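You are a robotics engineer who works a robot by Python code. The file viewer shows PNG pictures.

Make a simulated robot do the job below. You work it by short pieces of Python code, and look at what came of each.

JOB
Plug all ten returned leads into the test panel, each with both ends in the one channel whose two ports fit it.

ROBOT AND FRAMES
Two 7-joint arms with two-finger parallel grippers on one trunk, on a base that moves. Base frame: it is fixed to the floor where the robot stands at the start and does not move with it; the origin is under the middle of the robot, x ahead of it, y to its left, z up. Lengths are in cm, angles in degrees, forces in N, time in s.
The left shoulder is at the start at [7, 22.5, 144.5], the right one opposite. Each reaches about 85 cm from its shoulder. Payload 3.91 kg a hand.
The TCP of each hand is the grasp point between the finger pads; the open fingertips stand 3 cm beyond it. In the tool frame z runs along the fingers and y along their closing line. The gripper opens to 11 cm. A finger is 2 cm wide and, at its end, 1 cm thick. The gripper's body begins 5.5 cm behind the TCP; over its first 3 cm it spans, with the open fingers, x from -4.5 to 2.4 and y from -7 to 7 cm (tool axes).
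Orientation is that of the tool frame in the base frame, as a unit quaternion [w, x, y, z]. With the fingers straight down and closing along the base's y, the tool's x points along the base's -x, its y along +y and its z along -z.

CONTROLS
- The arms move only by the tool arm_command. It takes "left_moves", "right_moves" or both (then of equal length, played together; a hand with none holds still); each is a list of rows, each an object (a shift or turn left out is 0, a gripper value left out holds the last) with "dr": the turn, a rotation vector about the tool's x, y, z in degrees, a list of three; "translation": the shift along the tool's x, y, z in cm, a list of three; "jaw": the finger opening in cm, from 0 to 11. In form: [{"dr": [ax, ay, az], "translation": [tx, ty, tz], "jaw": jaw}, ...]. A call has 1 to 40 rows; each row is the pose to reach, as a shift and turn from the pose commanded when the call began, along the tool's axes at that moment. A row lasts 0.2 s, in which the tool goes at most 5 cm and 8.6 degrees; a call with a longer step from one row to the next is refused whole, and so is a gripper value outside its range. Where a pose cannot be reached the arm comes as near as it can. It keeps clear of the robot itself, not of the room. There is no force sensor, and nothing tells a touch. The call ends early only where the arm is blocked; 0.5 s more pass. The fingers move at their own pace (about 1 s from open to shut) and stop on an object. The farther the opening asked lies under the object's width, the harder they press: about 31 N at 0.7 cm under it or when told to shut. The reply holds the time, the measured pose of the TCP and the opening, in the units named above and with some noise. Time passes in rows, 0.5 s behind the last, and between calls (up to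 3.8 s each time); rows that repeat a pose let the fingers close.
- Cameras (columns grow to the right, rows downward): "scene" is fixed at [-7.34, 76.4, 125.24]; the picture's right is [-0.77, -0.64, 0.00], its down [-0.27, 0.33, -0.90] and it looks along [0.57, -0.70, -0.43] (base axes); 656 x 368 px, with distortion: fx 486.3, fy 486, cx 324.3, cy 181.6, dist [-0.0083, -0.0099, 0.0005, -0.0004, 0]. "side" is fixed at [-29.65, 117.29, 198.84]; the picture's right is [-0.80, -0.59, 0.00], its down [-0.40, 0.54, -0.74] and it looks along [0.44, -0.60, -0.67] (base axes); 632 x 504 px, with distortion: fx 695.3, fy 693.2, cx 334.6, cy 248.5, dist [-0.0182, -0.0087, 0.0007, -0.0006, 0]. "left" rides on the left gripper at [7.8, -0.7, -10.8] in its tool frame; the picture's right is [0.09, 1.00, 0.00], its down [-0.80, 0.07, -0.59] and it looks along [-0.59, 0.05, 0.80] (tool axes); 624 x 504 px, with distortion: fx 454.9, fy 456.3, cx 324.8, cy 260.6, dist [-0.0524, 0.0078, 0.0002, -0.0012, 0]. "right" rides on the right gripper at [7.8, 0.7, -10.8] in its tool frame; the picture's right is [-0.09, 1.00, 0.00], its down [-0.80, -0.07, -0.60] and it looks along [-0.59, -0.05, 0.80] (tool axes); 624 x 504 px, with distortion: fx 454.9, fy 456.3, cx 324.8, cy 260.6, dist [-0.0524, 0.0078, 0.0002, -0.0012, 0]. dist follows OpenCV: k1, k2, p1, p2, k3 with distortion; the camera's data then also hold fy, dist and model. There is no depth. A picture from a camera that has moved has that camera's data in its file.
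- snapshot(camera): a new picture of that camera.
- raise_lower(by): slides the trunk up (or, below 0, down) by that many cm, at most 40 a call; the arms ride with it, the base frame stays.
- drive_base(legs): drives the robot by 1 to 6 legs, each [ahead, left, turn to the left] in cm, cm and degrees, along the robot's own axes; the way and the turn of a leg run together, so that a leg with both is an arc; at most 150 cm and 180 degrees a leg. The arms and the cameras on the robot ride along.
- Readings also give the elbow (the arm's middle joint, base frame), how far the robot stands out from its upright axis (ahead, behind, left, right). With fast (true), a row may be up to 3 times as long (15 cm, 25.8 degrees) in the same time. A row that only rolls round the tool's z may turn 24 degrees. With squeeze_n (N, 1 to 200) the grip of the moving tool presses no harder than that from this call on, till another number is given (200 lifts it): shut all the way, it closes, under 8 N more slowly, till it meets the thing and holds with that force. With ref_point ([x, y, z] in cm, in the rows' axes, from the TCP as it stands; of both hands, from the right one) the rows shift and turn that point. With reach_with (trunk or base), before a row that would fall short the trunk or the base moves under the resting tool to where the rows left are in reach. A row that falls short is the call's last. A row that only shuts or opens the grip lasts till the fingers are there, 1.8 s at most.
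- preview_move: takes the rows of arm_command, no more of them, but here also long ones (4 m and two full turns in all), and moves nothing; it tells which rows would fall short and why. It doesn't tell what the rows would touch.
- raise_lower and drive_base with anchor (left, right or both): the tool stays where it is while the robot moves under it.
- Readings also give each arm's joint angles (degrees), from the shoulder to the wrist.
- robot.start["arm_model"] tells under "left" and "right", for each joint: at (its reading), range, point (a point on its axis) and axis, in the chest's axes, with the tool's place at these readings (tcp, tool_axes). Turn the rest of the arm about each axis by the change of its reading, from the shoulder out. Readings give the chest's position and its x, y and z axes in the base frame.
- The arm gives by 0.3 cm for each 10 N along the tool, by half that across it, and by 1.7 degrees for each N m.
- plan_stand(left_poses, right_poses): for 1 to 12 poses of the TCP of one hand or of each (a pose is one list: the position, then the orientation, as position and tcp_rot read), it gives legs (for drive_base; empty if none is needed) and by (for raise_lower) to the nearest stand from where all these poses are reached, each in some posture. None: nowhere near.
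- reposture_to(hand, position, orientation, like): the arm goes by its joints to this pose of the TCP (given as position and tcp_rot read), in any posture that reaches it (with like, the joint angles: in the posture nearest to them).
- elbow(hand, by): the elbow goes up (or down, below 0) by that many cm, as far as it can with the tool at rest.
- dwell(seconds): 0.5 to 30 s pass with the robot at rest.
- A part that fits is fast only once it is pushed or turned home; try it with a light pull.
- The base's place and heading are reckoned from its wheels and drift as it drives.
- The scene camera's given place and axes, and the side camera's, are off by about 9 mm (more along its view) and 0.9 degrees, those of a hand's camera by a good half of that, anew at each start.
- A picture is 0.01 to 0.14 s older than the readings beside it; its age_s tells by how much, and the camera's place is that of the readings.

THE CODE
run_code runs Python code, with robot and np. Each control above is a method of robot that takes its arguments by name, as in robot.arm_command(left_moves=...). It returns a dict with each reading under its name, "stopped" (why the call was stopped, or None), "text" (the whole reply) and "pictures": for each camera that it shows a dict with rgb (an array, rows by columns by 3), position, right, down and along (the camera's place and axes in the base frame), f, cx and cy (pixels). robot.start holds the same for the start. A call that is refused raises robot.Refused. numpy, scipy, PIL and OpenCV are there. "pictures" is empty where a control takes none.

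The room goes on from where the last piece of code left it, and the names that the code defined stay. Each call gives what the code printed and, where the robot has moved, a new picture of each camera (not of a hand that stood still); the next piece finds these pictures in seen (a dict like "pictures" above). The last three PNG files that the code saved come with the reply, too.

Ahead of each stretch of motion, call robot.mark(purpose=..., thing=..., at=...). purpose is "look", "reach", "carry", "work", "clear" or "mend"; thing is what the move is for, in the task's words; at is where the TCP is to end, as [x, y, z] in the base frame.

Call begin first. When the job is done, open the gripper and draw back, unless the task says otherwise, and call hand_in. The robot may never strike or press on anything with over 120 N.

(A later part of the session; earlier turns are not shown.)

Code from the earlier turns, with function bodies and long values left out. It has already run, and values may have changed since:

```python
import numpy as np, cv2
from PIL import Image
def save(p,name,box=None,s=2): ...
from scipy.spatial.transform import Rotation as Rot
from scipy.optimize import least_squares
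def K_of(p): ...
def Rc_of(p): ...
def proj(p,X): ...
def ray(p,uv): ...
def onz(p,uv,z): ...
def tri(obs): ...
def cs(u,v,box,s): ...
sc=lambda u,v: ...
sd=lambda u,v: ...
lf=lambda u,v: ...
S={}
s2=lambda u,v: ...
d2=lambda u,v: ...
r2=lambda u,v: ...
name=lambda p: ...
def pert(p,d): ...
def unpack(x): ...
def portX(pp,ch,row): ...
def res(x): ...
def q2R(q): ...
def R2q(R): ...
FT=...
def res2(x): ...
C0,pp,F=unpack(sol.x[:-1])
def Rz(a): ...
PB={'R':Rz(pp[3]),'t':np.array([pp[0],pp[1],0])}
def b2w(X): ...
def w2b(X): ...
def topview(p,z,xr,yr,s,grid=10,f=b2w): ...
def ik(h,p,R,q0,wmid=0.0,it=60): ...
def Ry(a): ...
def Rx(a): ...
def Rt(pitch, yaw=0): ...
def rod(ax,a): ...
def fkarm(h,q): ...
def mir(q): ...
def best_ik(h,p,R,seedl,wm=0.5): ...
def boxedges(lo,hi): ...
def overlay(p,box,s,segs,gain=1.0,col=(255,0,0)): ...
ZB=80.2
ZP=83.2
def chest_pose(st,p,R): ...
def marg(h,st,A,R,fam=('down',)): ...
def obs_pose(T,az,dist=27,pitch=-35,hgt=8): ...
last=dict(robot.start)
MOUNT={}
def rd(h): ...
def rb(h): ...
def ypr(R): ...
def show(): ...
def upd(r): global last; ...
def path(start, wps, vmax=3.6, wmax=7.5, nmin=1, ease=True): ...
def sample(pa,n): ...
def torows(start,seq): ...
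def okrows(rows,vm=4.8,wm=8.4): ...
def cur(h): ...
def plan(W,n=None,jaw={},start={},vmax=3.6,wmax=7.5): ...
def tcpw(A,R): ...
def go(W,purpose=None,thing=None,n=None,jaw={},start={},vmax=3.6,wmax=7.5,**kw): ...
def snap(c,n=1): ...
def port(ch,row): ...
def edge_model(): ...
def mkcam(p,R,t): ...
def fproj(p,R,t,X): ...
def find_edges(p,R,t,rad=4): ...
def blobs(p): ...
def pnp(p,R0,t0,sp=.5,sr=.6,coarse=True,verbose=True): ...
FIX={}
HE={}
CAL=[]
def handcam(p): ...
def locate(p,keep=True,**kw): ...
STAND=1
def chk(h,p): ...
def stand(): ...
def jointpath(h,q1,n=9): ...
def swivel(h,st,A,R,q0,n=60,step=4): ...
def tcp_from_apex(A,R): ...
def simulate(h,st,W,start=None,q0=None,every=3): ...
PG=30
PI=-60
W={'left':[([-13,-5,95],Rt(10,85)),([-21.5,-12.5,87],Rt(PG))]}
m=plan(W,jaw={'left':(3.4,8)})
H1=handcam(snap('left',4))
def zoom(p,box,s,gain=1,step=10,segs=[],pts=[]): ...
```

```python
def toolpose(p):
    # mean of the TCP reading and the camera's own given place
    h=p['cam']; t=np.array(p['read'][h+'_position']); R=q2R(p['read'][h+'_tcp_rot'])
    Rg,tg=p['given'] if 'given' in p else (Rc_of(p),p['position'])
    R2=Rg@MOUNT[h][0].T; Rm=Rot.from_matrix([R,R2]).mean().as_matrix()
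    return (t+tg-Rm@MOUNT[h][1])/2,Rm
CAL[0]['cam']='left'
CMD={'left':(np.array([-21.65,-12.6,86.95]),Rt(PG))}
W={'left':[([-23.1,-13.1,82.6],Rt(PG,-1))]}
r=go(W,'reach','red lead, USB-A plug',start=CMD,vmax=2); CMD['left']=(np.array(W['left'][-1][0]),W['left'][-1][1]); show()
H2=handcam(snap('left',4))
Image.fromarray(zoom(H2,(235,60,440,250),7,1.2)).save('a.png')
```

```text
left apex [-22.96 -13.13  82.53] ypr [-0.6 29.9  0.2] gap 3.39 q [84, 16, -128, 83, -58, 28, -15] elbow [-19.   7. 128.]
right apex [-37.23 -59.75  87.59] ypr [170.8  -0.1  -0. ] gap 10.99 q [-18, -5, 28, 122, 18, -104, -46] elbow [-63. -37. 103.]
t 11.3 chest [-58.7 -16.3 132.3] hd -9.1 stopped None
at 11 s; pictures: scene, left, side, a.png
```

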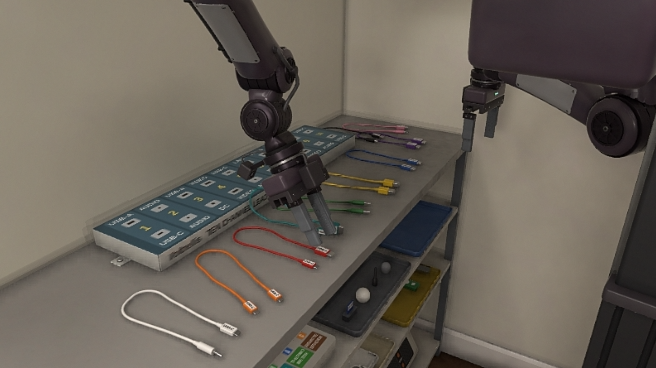

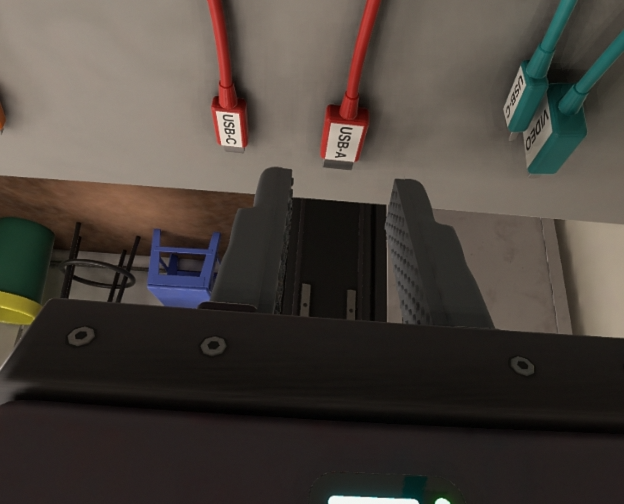

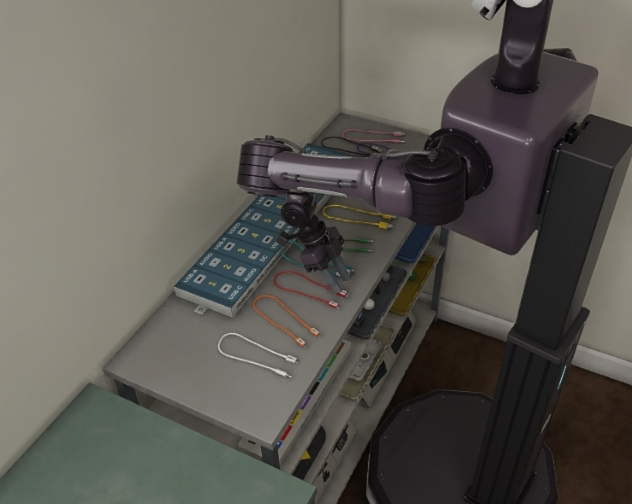

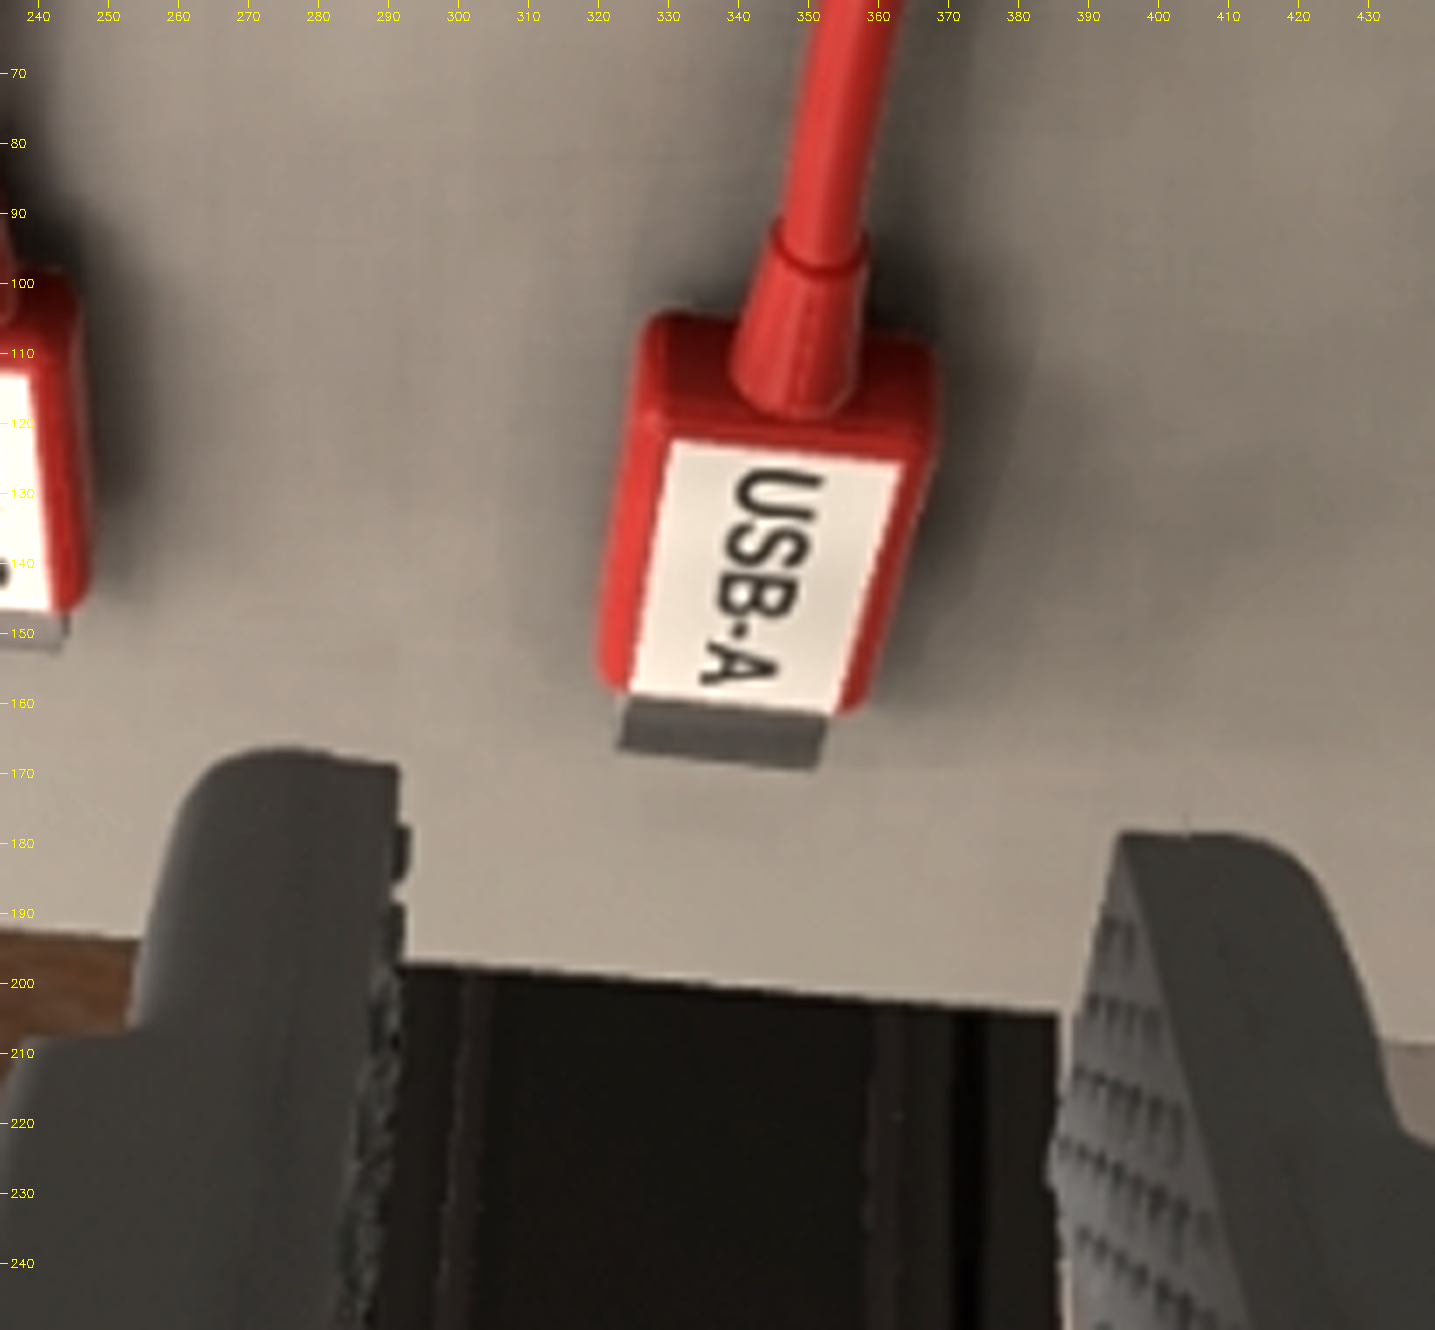

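```python
FTO={'left':[(sx,sy,11.0,uv) for (sx,sy),uv in FT['left']]+[(1,-1,3.39,(291.4,168.9)),(1,1,3.39,(394.4,178.5)),(-1,1,3.39,(384.4,225.2))]}
PBS={}
def calib(h='left',verbose=True,views=None):
    global PB
    V=[q for q in (views or CAL) if q['cam']==h]; sts=sorted(set(q['stand'] for q in V)); TP=[toolpose(q) for q in V]
    def un(x):
        Rh=Rot.from_rotvec(np.radians(x[3:6])).as_matrix()@MOUNT[h][0]; th=MOUNT[h][1]+x[:3]
        B={s:(Rz(pp[3]+x[9+3*i+2]),np.array([pp[0]+x[9+3*i],pp[1]+x[9+3*i+1],x[8]])) for i,s in enumerate(sts)}
        return Rh,th,B
    def f(x):
        Rh,th,B=un(x); r=[x[:3]/.5,x[3:6]/.5,[(x[6]-.93)/.1,(x[7]-.05)/.05]]
        for sx,sy,g,uv in FTO[h]: r.append((fproj(V[0],Rh,th,[sx*x[6],sy*(g/2+x[7]),3])[0]-uv)/.5)
        for q,(t,R) in zip(V,TP):
            Rb,tb=B[q['stand']]; Rc=Rb.T@R@Rh; tc=Rb.T@(t+R@th-tb)
            r.append((tc-q['position'])/np.hypot(.08,q['sd'][:3])); r.append(np.degrees(Rot.from_matrix(Rc@q['R'].T).as_rotvec())/np.hypot(.12,q['sd'][3:6]))
        return np.concatenate(r)
    s=least_squares(f,np.r_[np.zeros(6),.93,.05,0,np.zeros(3*len(sts))]); Rh,th,B=un(s.x); HE[h]=(Rh,th)
    for k,v in B.items(): PBS[k]={'R':v[0],'t':v[1]}
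    if STAND in PBS: PB=PBS[STAND]
    if verbose:
        print('HE',s.x[:6].round(2),'finger',s.x[6:8].round(3),'dz',s.x[8].round(2),'stands',s.x[9:].round(2)[-6:],'cost %.1f/%d'%(2*s.cost,len(s.fun)))
        print('sd',np.sqrt(np.diag(np.linalg.inv(s.jac.T@s.jac)))[:9].round(2))
    return s
s=calib(); print(s.fun[8:22].round(1))
def recam(p):
    t,R=toolpose(p); h=p['cam']; B=PBS.get(p.get('stand',STAND),PB); q=mkcam(p,B['R'].T@R@HE[h][0],B['R'].T@(t+R@HE[h][1]-B['t']))
    q['given']=p['given'] if 'given' in p else (Rc_of(p),p['position']); q['stand']=p.get('stand',STAND); return q
handcam=recam
H1=recam(H1);H2=recam(H2); print(H1['position'],H2['position'])
a1=[(994,438),(1243,470),(1152,790),(931,765),(909,852),(1131,881)]; a2=[(672,438),(903,463),(834,714),(628,694),(614,750),(817,771)]
X=np.array([tri([(H1,cs(*u,(235,15),9)),(H2,cs(*w,(235,60),7))])[0] for u,w in zip(a1,a2)]); print(X)
print('label w',np.linalg.norm(X[0]-X[1]),np.linalg.norm(X[2]-X[3]),'shell',np.linalg.norm(X[4]-X[5]))
print('bench edge',tri([(H1,[300,141.7]),(H2,[290,197.])]))
```

```text
HE [ 0.02 -0.57 -0.48  0.2  -0.22 -0.4 ] finger [0.949 0.081] dz 0.06 stands [0.06 0.1  0.36 0.07 0.23 0.32] cost 10.7/40
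sd [0.04 0.03 0.05 0.08 0.09 0.1  0.01 0.02 0.07]
[-0.2 -0.5 -0.6  1.5 -0.4  0.9 -0.2 -0.4  0.8 -0.1 -0.2 -0.2  0.7 -1. ]
[ -8.792 -11.489  95.75 ] [-10.054 -12.218  91.368]
[[-23.006 -12.681  80.334]
 [-23.068 -13.885  80.307]
 [-25.169 -13.778  80.383]
 [-25.104 -12.597  80.418]
 [-26.098 -12.565  80.113]
 [-26.251 -13.809  80.03 ]]
label w 1.2062587803604483 1.1824116075218765 shell 1.2568687198621578
bench edge (array([-29.573, -11.01 ,  79.593]), [array([1.9, 0.6]), array([-2.2, -0.7])])
at 11 s; pictures: none, as the robot has not moved
```

```python
q=CAL[2]
Image.fromarray(zoom(q,(270,30,380,180),8,1.1)).save('a.png')
Image.fromarray(zoom(FIX['scene'],(85,220,185,280),12,1.2)).save('b.png')
for c,f in(('scene',sc),('side',sd)):
    top={'scene':(317,581),'side':(285,793)}[c]; bot={'scene':(323,643),'side':(289,828)}[c]
    T=onz(FIX[c],f(*top)[1],ZP)[0]; d=ray(FIX[c],f(*bot)[1])[0]; o=FIX[c]['position']
    t=((T-o)[:2]@d[:2])/(d[:2]@d[:2]); print(c,T,o+t*d)
```

```text
scene [-4.874  4.706 83.2  ] [-4.785  4.82  80.372]
side [-4.633  4.734 83.2  ] [-4.57   4.784 80.285]
at 11 s; pictures: a.png, b.png
```

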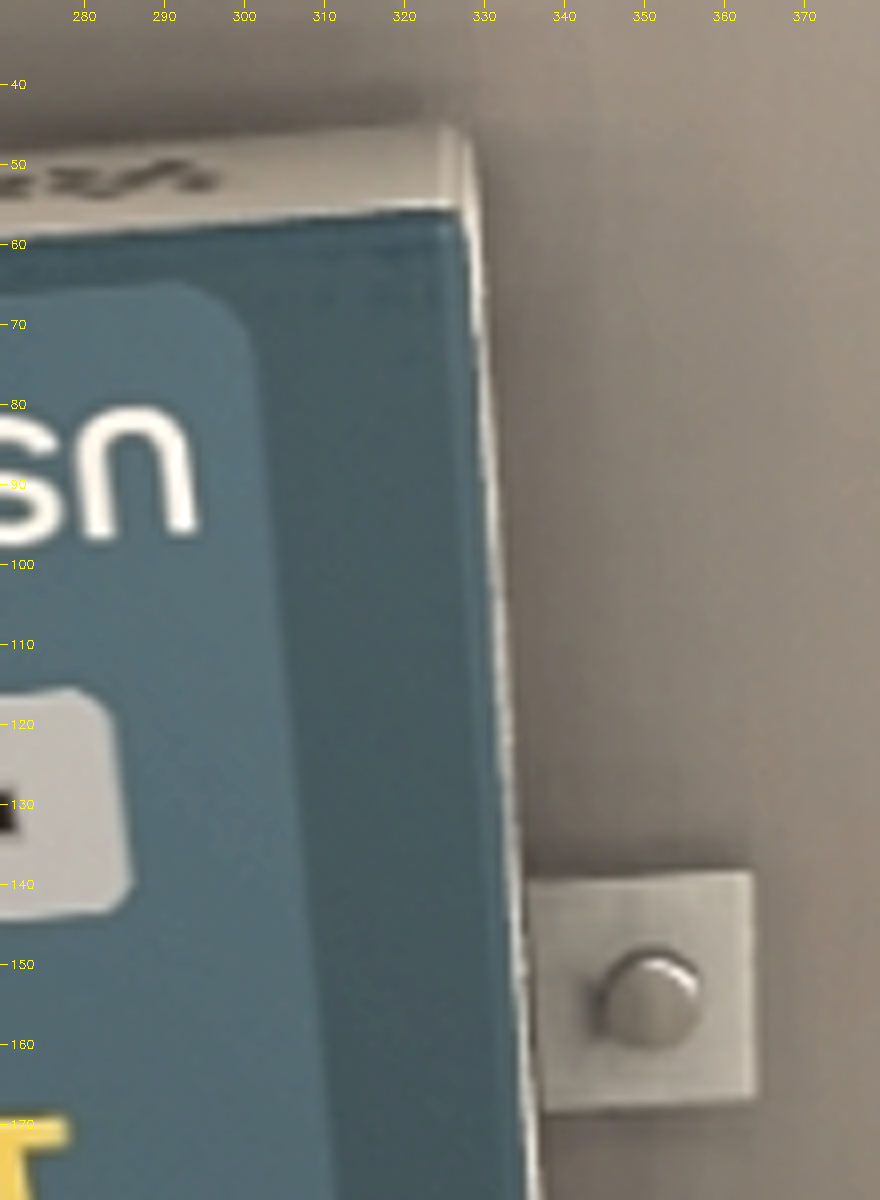

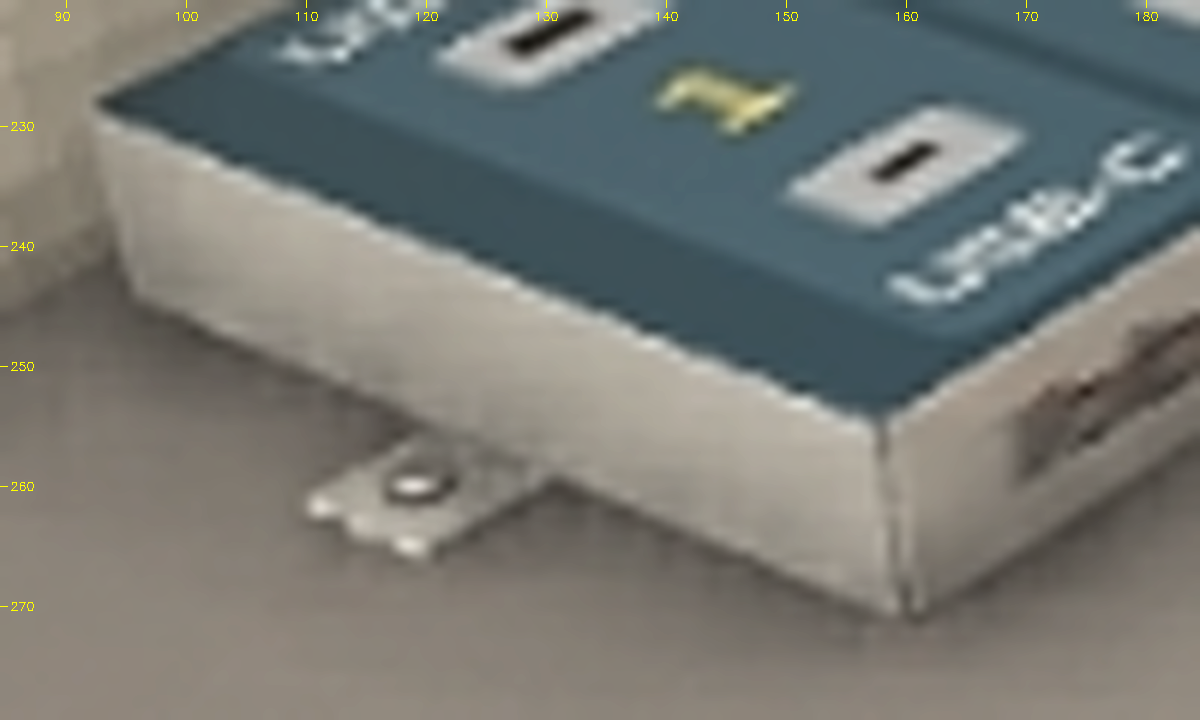

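```python
APX=np.array([.95,0,3])
L=onz(H2,[cs(*w,(235,60),7) for w in a2[:4]],ZB+.8); print(L)
t,R=toolpose(H2); A_now=w2b(t+R@APX); R_now=PB['R'].T@R; print(A_now,ypr(R_now))
fr=(L[2]+L[3])/2; ax=fr-(L[0]+L[1])/2; yaw=np.degrees(np.arctan2(-ax[1],-ax[0])); print(yaw,np.linalg.norm(ax))
At=fr-1.75*ax/np.linalg.norm(ax); At[2]=ZB+.1
W={'left':[(At,Rt(PG,yaw))]}
r=go(W,'reach','red lead, USB-A plug',start={'left':(A_now,R_now)},vmax=1.2); CMD['left']=(At,Rt(PG,yaw)); print(At); show()
H3=handcam(snap('left',4))
Image.fromarray(zoom(H3,(255,120,430,250),8,1.2)).save('a.png')
```

```text
[[-22.22  -12.644  81.   ]
 [-22.251 -13.772  81.   ]
 [-24.32  -13.69   81.   ]
 [-24.299 -12.565  81.   ]]
[-23.136 -13.227  82.394] [-0.948 29.831  0.191]
-2.238130569225052 2.075456059678706
[-22.561 -13.195  80.3  ]
left apex [-22.62 -13.19  80.29] ypr [-2.5 30.  -0.1] gap 3.39 q [79, 14, -127, 76, -59, 27, -20] elbow [-19.   6. 126.]
right apex [-37.68 -59.77  87.39] ypr [170.4  -0.1   0. ] gap 10.99 q [-18, -5, 28, 121, 18, -103, -47] elbow [-63. -36. 104.]
t 12.3 chest [-58.9 -16.3 132.8] hd -9.4 stopped None
at 12 s; pictures: scene, left, side, a.png
```

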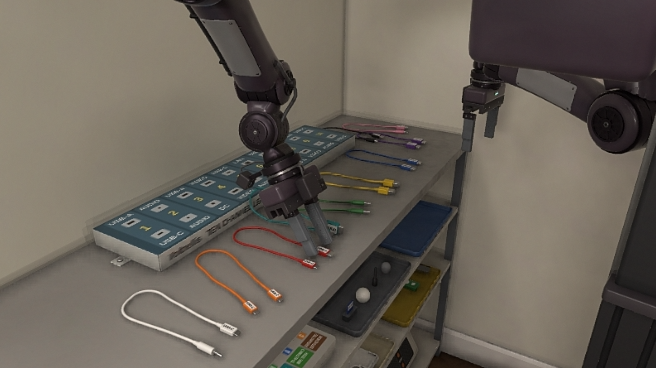

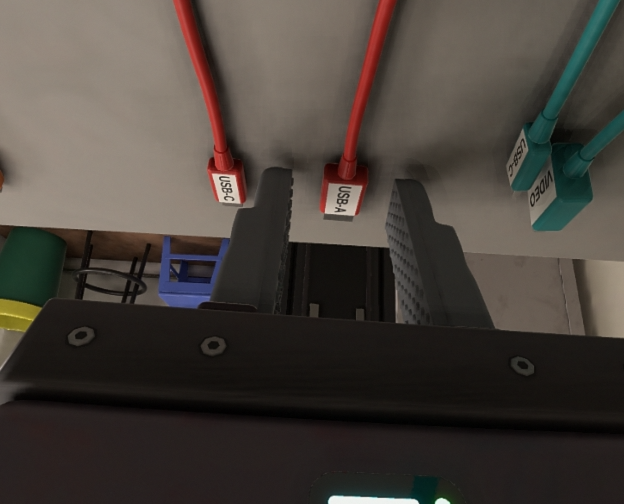

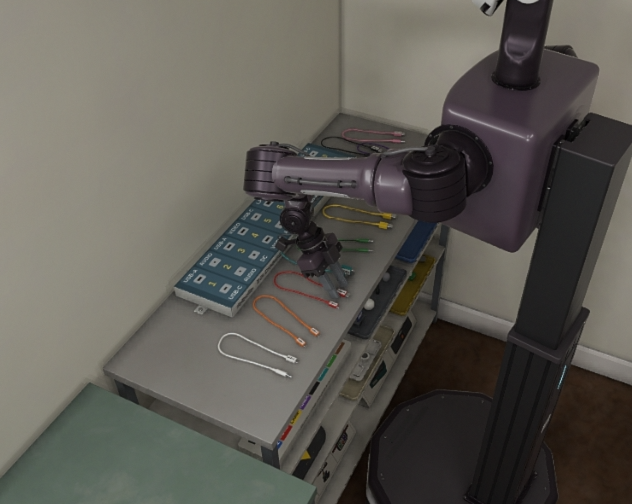

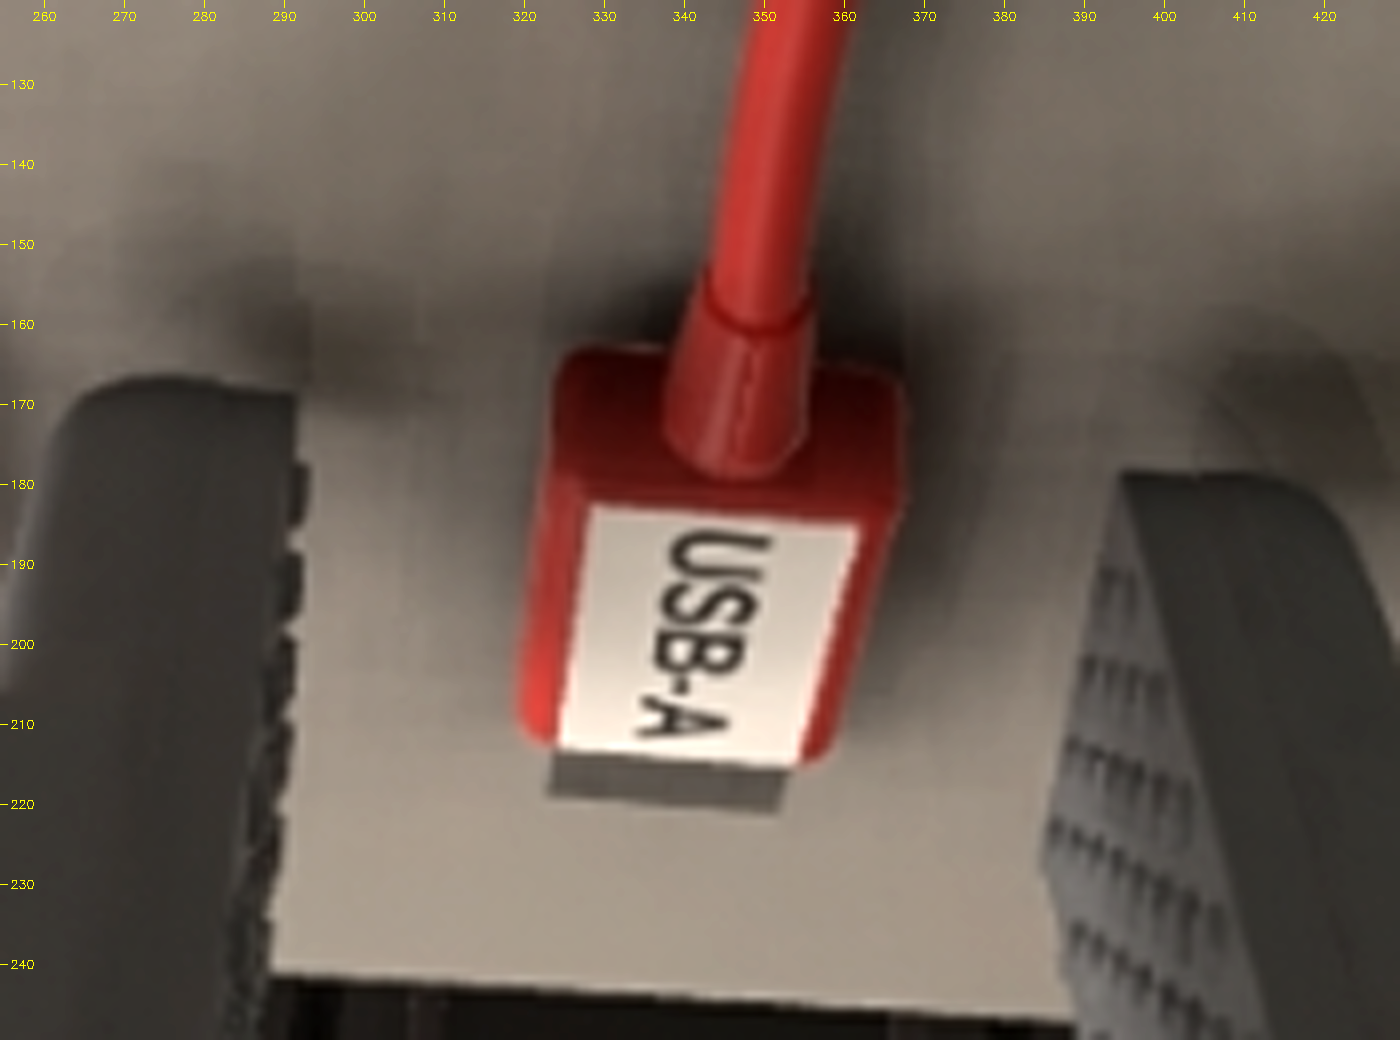

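```python
a3=[(590,504),(861,526),(799,768),(556,747),(545,796),(779,815)]
X=np.array([tri([(H1,cs(*u,(235,15),9)),(H2,cs(*w,(235,60),7)),(H3,cs(*z,(255,120),8))])[0] for u,w,z in zip(a1,a2,a3)]); print(X)
print('label w',np.linalg.norm(X[0]-X[1]),np.linalg.norm(X[2]-X[3]),'shell',np.linalg.norm(X[4]-X[5]))
for z in(80.4,80.6,80.8,81.0):
    print(z)
    for H,a,b,s_ in((H1,a1,(235,15),9),(H2,a2,(235,60),7),(H3,a3,(255,120),8)):
        L=onz(H,[cs(*w,b,s_) for w in a[:4]],z); T=onz(H,[cs(*w,b,s_) for w in a[4:]],z-.18)
        print('  ',L.mean(0).round(2),'w %.3f %.3f len %.2f shell %.3f tip %.2f'%(np.linalg.norm(L[0]-L[1]),np.linalg.norm(L[2]-L[3]),np.linalg.norm(L[0]+L[1]-L[2]-L[3])/2,np.linalg.norm(T[0]-T[1]),(L[2]+L[3]-T[0]-T[1])[0]/2))
```

```text
[[-22.582 -12.646  80.756]
 [-22.618 -13.807  80.755]
 [-24.74  -13.726  80.754]
 [-24.752 -12.575  80.722]
 [-25.62  -12.539  80.511]
 [-25.689 -13.734  80.496]]
label w 1.1611863226690284 1.1519331452479302 shell 1.1969979212413053
80.4
   [-24.05 -13.24  80.4 ] w 1.196 1.163 len 2.18 shell 1.220 tip 0.87
   [-24.04 -13.22  80.4 ] w 1.193 1.190 len 2.20 shell 1.227 tip 0.82
   [-24.29 -13.21  80.4 ] w 1.208 1.220 len 2.21 shell 1.228 tip 0.84
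80.6
   [-23.85 -13.22  80.6 ] w 1.180 1.148 len 2.15 shell 1.205 tip 0.87
   [-23.78 -13.2   80.6 ] w 1.172 1.169 len 2.16 shell 1.205 tip 0.81
   [-23.96 -13.19  80.6 ] w 1.181 1.193 len 2.16 shell 1.201 tip 0.83
80.8
   [-23.65 -13.19  80.8 ] w 1.165 1.133 len 2.12 shell 1.189 tip 0.86
   [-23.53 -13.19  80.8 ] w 1.150 1.147 len 2.12 shell 1.183 tip 0.80
   [-23.63 -13.17  80.8 ] w 1.154 1.165 len 2.11 shell 1.174 tip 0.82
81.0
   [-23.46 -13.17  81.  ] w 1.149 1.118 len 2.09 shell 1.173 tip 0.85
   [-23.27 -13.17  81.  ] w 1.128 1.125 len 2.08 shell 1.161 tip 0.79
   [-23.29 -13.16  81.  ] w 1.127 1.138 len 2.06 shell 1.147 tip 0.81
at 12 s; pictures: none, as the robot has not moved
```

```python
def rel(h,seq,start=None):
    # seq: list of (shift in panel axes, jaw or None); orientation kept
    R=(start or CMD[h])[1]; rows=[]
    for d,j in seq:
        row={'translation':(R.T@np.array(d,float)).round(4).tolist(),'dr':[0,0,0]}
        if j is not None: row['jaw']=j
        rows.append(row)
    r=upd(robot.arm_command(**{h+'_moves':rows}))
    if r['stopped']: print('STOPPED',r['text'])
    CMD[h]=(CMD[h][0]+np.array(seq[-1][0]),CMD[h][1]); return r
d=np.array([-.45,0,-.28])
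robot.mark(purpose='reach',thing='red lead, USB-A plug',at=tcpw(CMD['left'][0]+d,CMD['left'][1]))
rel('left',[(d,None),(d,None),(d,0)]); show()
H4=handcam(snap('left',4))
Image.fromarray(zoom(H4,(275,130,410,240),10,1.2)).save('a.png')
```

```text
left apex [-23.22 -13.21  80.1 ] ypr [-2.5 30.  -0.1] gap 1.45 q [79, 14, -127, 77, -58, 26, -20] elbow [-20.   6. 126.]
right apex [-37.68 -59.75  87.42] ypr [170.5  -0.1  -0. ] gap 10.99 q [-18, -5, 28, 121, 18, -103, -47] elbow [-63. -36. 104.]
t 13.6 chest [-58.9 -16.2 132.8] hd -9.4 stopped None
at 14 s; pictures: scene, left, side, a.png
```

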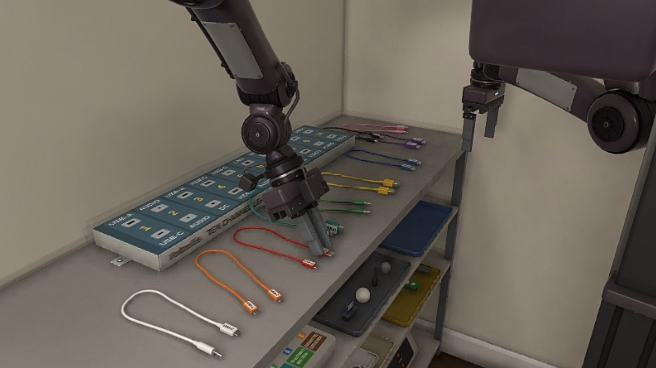

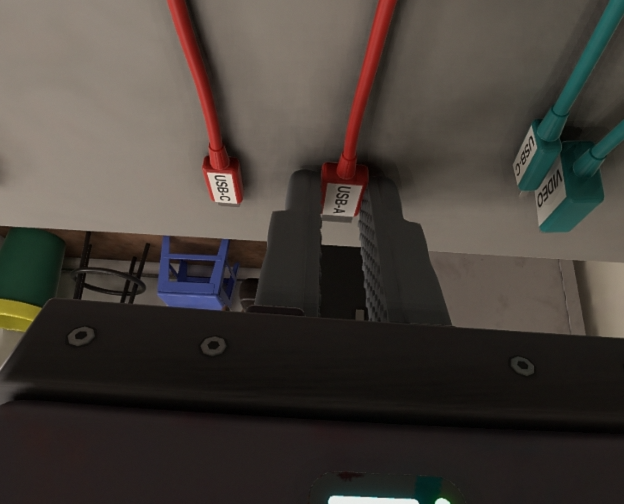

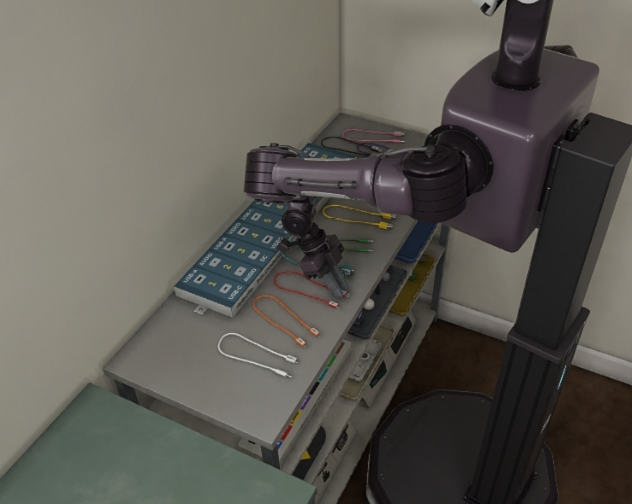

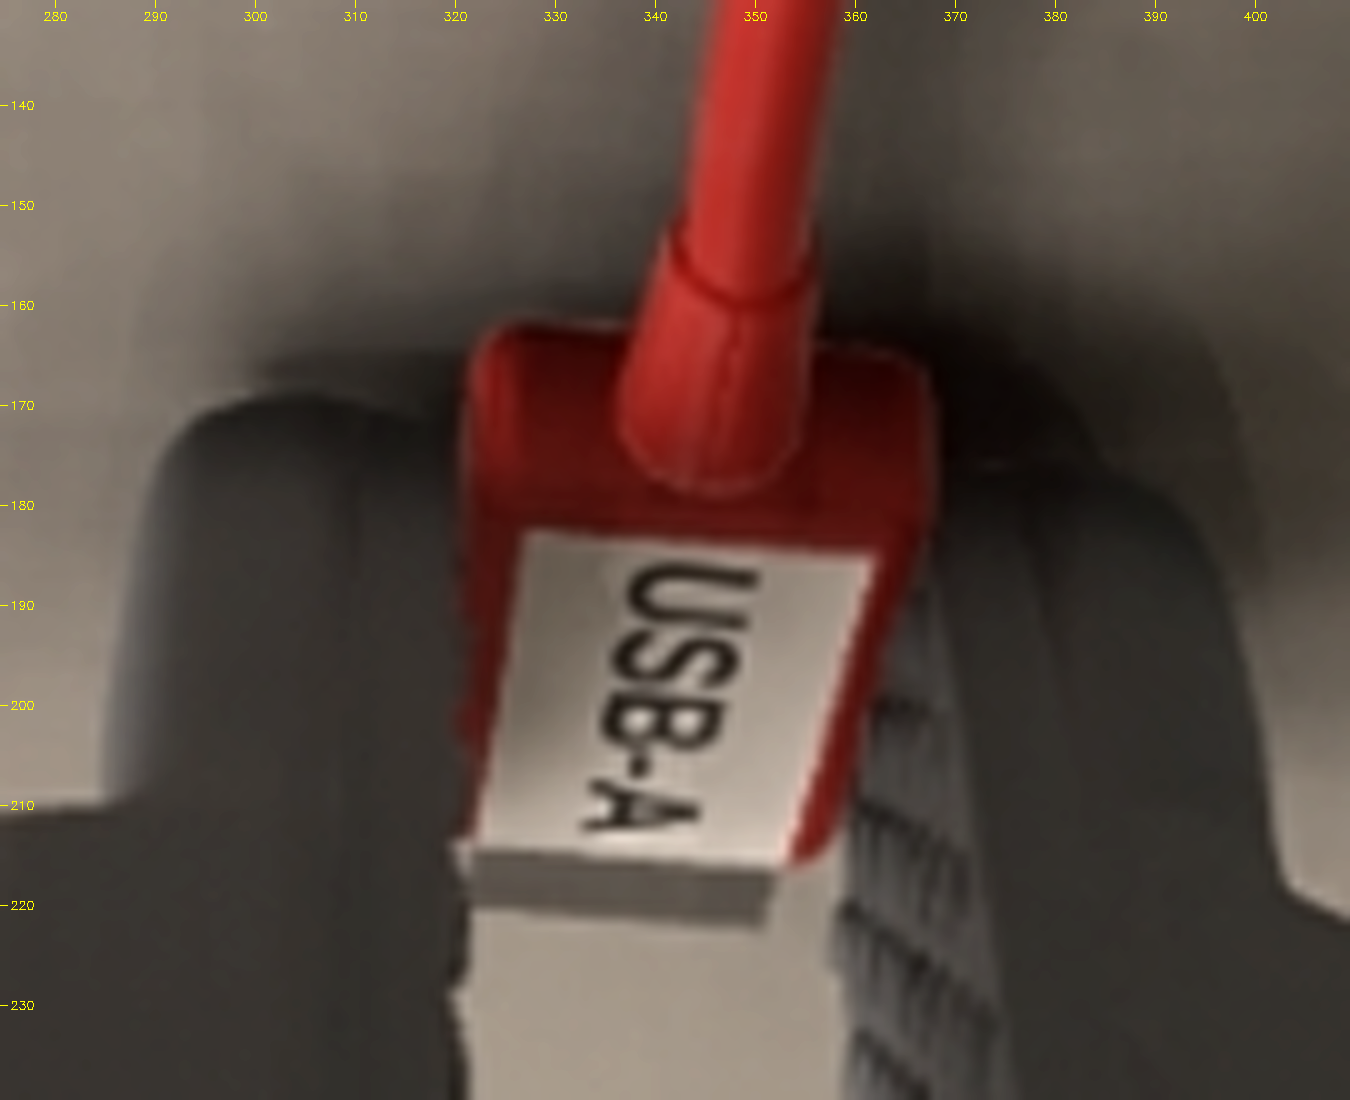

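```python
def gol(wps,purpose,thing,h='left',resync=False,**kw):
    wps=[(np.array(a,float),R) for a,R in wps]
    r=go({h:wps},purpose,thing,start={} if resync else CMD,**kw); CMD[h]=wps[-1]; return r
def show1(h='left'):
    t,R=rb(h); print(h,'apex',(t+R@APX).round(2),'ypr',ypr(R).round(1),'cmd',CMD[h][0].round(2),'gap',last[h+'_finger_gap'],'q',np.round(last[h+'_joint angles']).astype(int).tolist(),'elbow',w2b(last[h+'_elbow']).round(0),'t',last['t'],'zc',last['chest position'][2])
gol([([-22.5,-13,83],Rt(26,-2)),([-15,-9,94],Rt(-20))],'carry','red lead, USB-A plug',vmax=2.5,wmax=6); show1()
H5=handcam(snap('left',2)); save(snap('scene'),'a.png',(130,100,400,330),4)
```

```text
left apex [-15.05  -9.09  94.07] ypr [ -0.3 -20.1  -0.1] cmd [-15.  -9.  94.] gap 1.45 q [101, 33, -126, 123, -61, -28, 5] elbow [-21.  16. 136.] t 16.4 zc 132.52
at 17 s; pictures: scene, left, side, a.png
```

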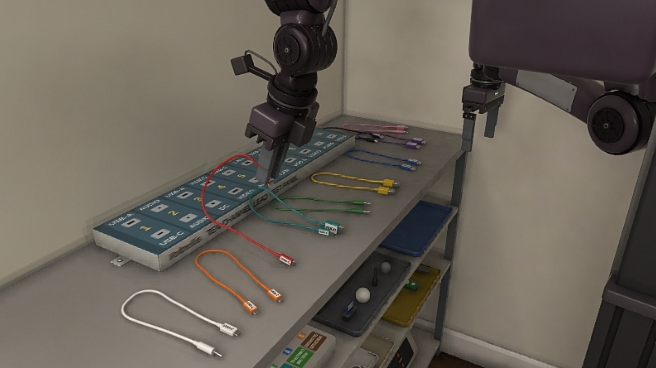

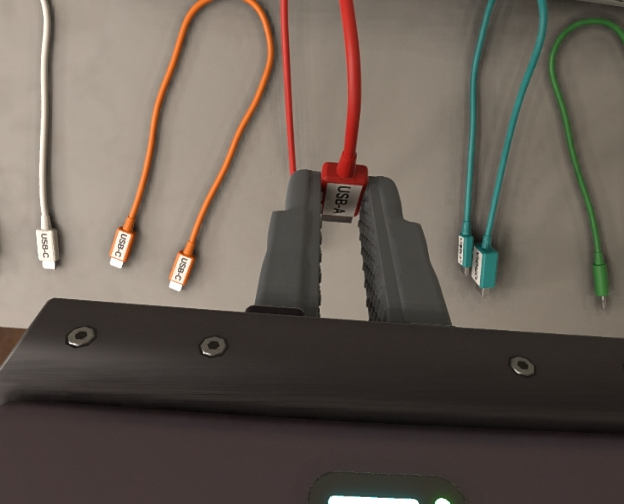

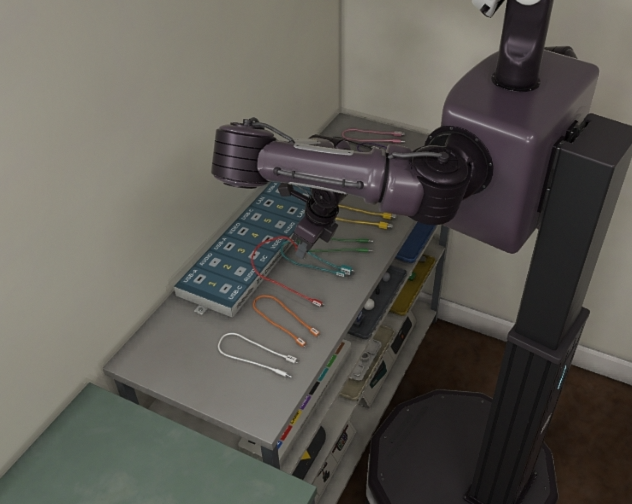

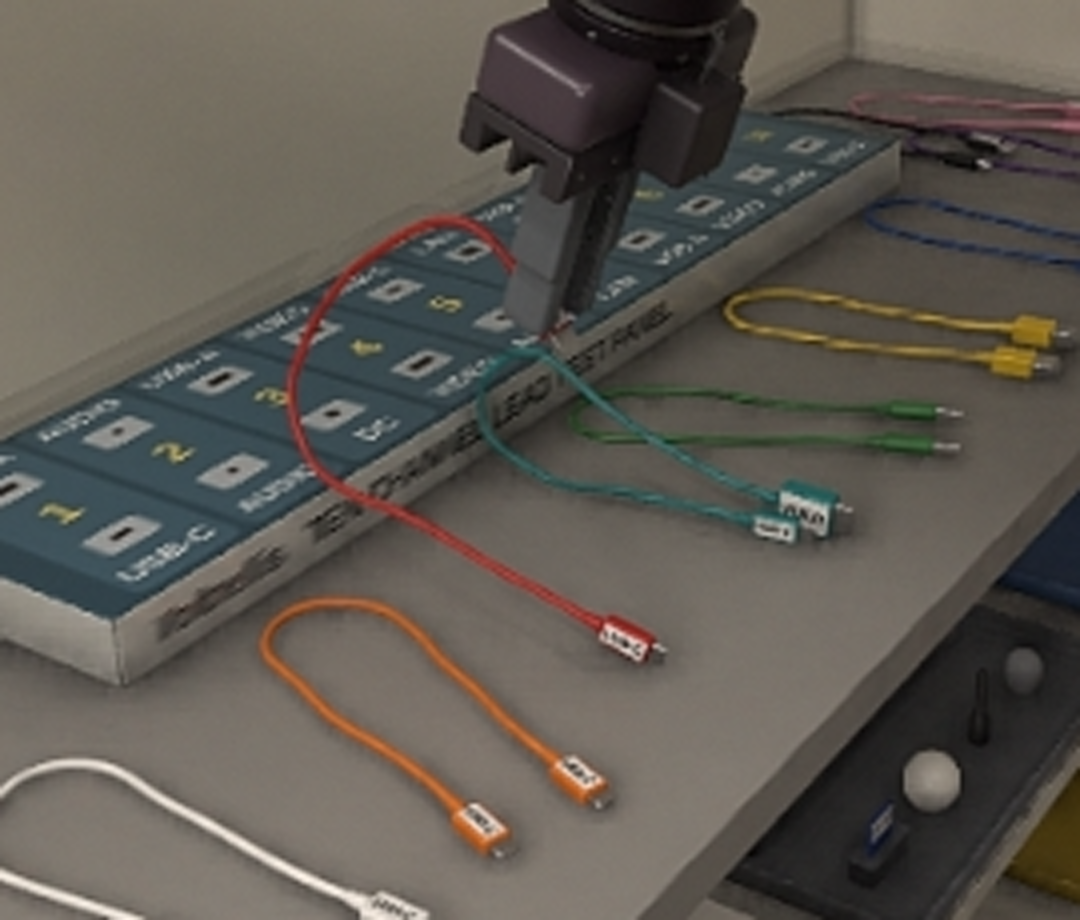

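```python
OBS=[dict(scene=snap('scene'),side=snap('side'),left=H5,cmd=CMD['left'])]
wp=[([-9,-6,102],Rt(-45)),([-3,-2,104],Rt(PI))]
print(robot.preview_move(**plan({'left':[(np.array(a,float),R) for a,R in wp]},start=CMD))['text'])
gol(wp,'carry','red lead, USB-A plug',vmax=2.0,wmax=5); show1()
H6=handcam(snap('left',2)); q=locate(H6 if 0 else snap('left',2))
OBS.append(dict(scene=snap('scene'),side=snap('side'),left=H6,cmd=CMD['left']))
save(OBS[-1]['scene'],'a.png',(60,0,360,290),4)
```

```text
every row is in reach
left apex [ -2.89  -1.98 103.84] ypr [  0.7 -60.   -0.7] cmd [ -3.  -2. 104.] gap 1.45 q [113, 50, -146, 129, -21, -67, -34] elbow [-26.  24. 138.] t 20.1 zc 132.27
pnp left n 221 / 221 plates 8 rms 0.10 dx [-0.05  0.03 -0.09  0.13 -0.12 -0.06 -0.17] sd [0.058 0.051 0.047]
at 20 s; pictures: scene, left, side, a.png
```

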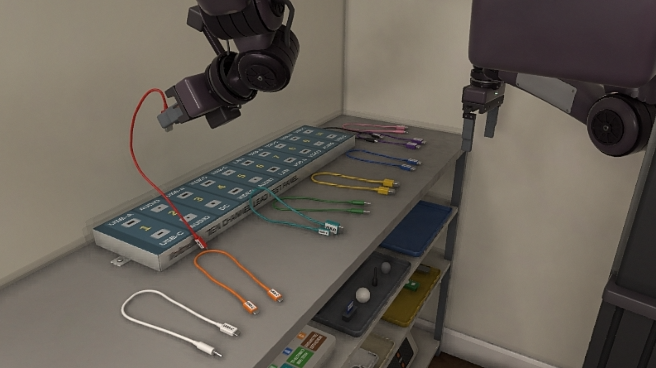

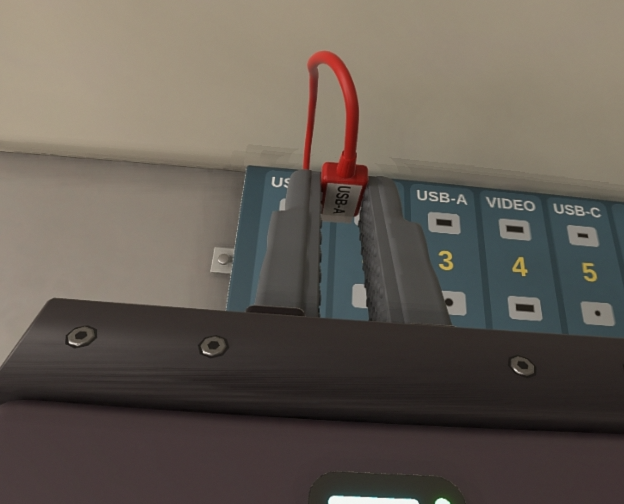

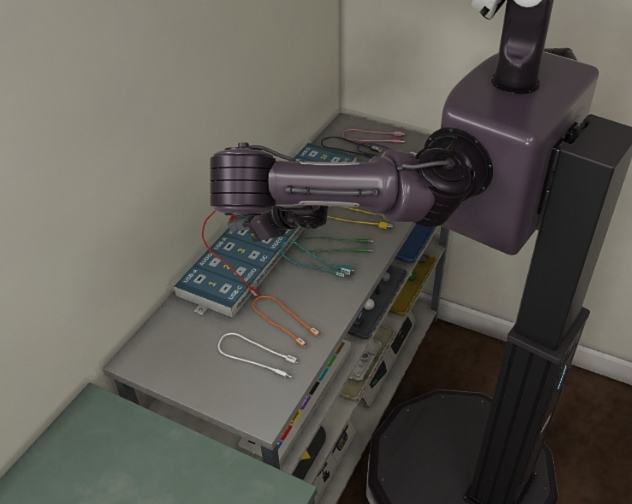

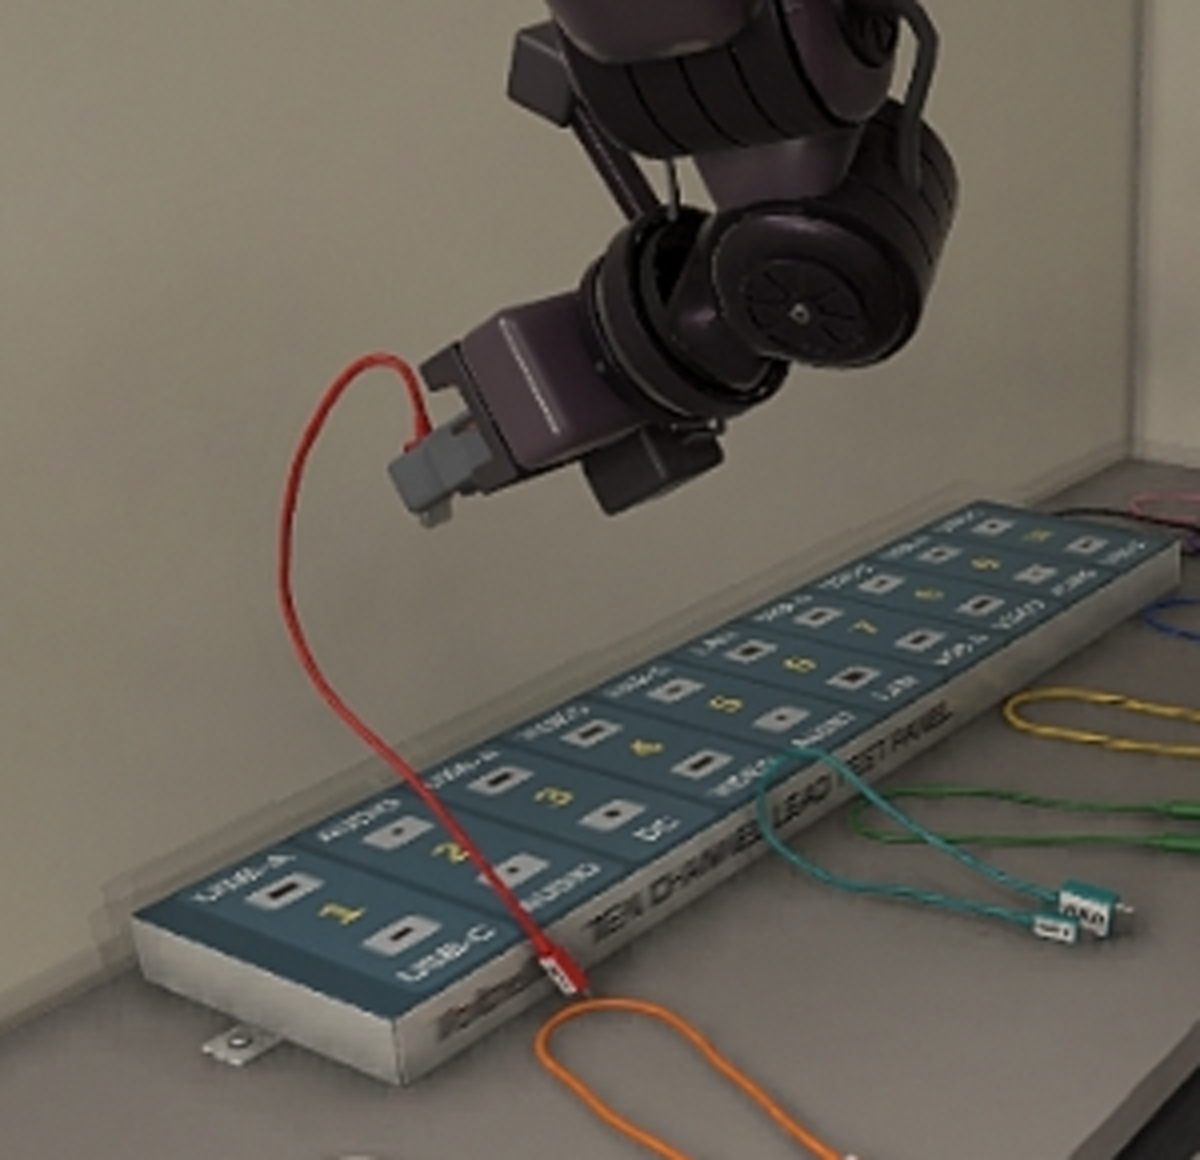

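```python
from scipy.ndimage import distance_transform_edt
def fixcam(p,c):
    q=dict(FIX[c]); q['rgb']=p['rgb']; return q
def redmask(p):
    a=p['rgb'].astype(float); return (a[...,0]>2.0*a[...,1])&(a[...,0]>1.9*a[...,2])&(a[...,0]>50)&(a[...,1]<1.35*a[...,2]+6)
o=[]
for c in('scene','side'): o.append(topview(fixcam(S[c],c),ZB+.3,(-27,-3),(-18,-3),30,grid=2,f=lambda X:X))
o.append(topview(CAL[0],ZB+.3,(-27,-3),(-18,-3),30,grid=2,f=lambda X:X))
Image.fromarray(np.hstack(o)).save('a.png')
Image.fromarray(np.hstack([zoom(OBS[1]['side'],(185,195,285,315),7,1.3),zoom(OBS[0]['side'],(235,205,335,325),7,1.3)])).save('b.png')
p=snap('scene'); print(np.abs(p['rgb'].astype(int)-OBS[1]['scene']['rgb'])[200:260,170:220].max())
print(tri([(FIX['scene'],cs(575,985,(60,0),4)),(FIX['side'],[256.5,294])]))
```

```text
4
(array([-6.324, -3.255, 81.026]), [array([ 0.1, -0.1]), array([-0.,  0.])])
at 20 s; pictures: a.png, b.png
```

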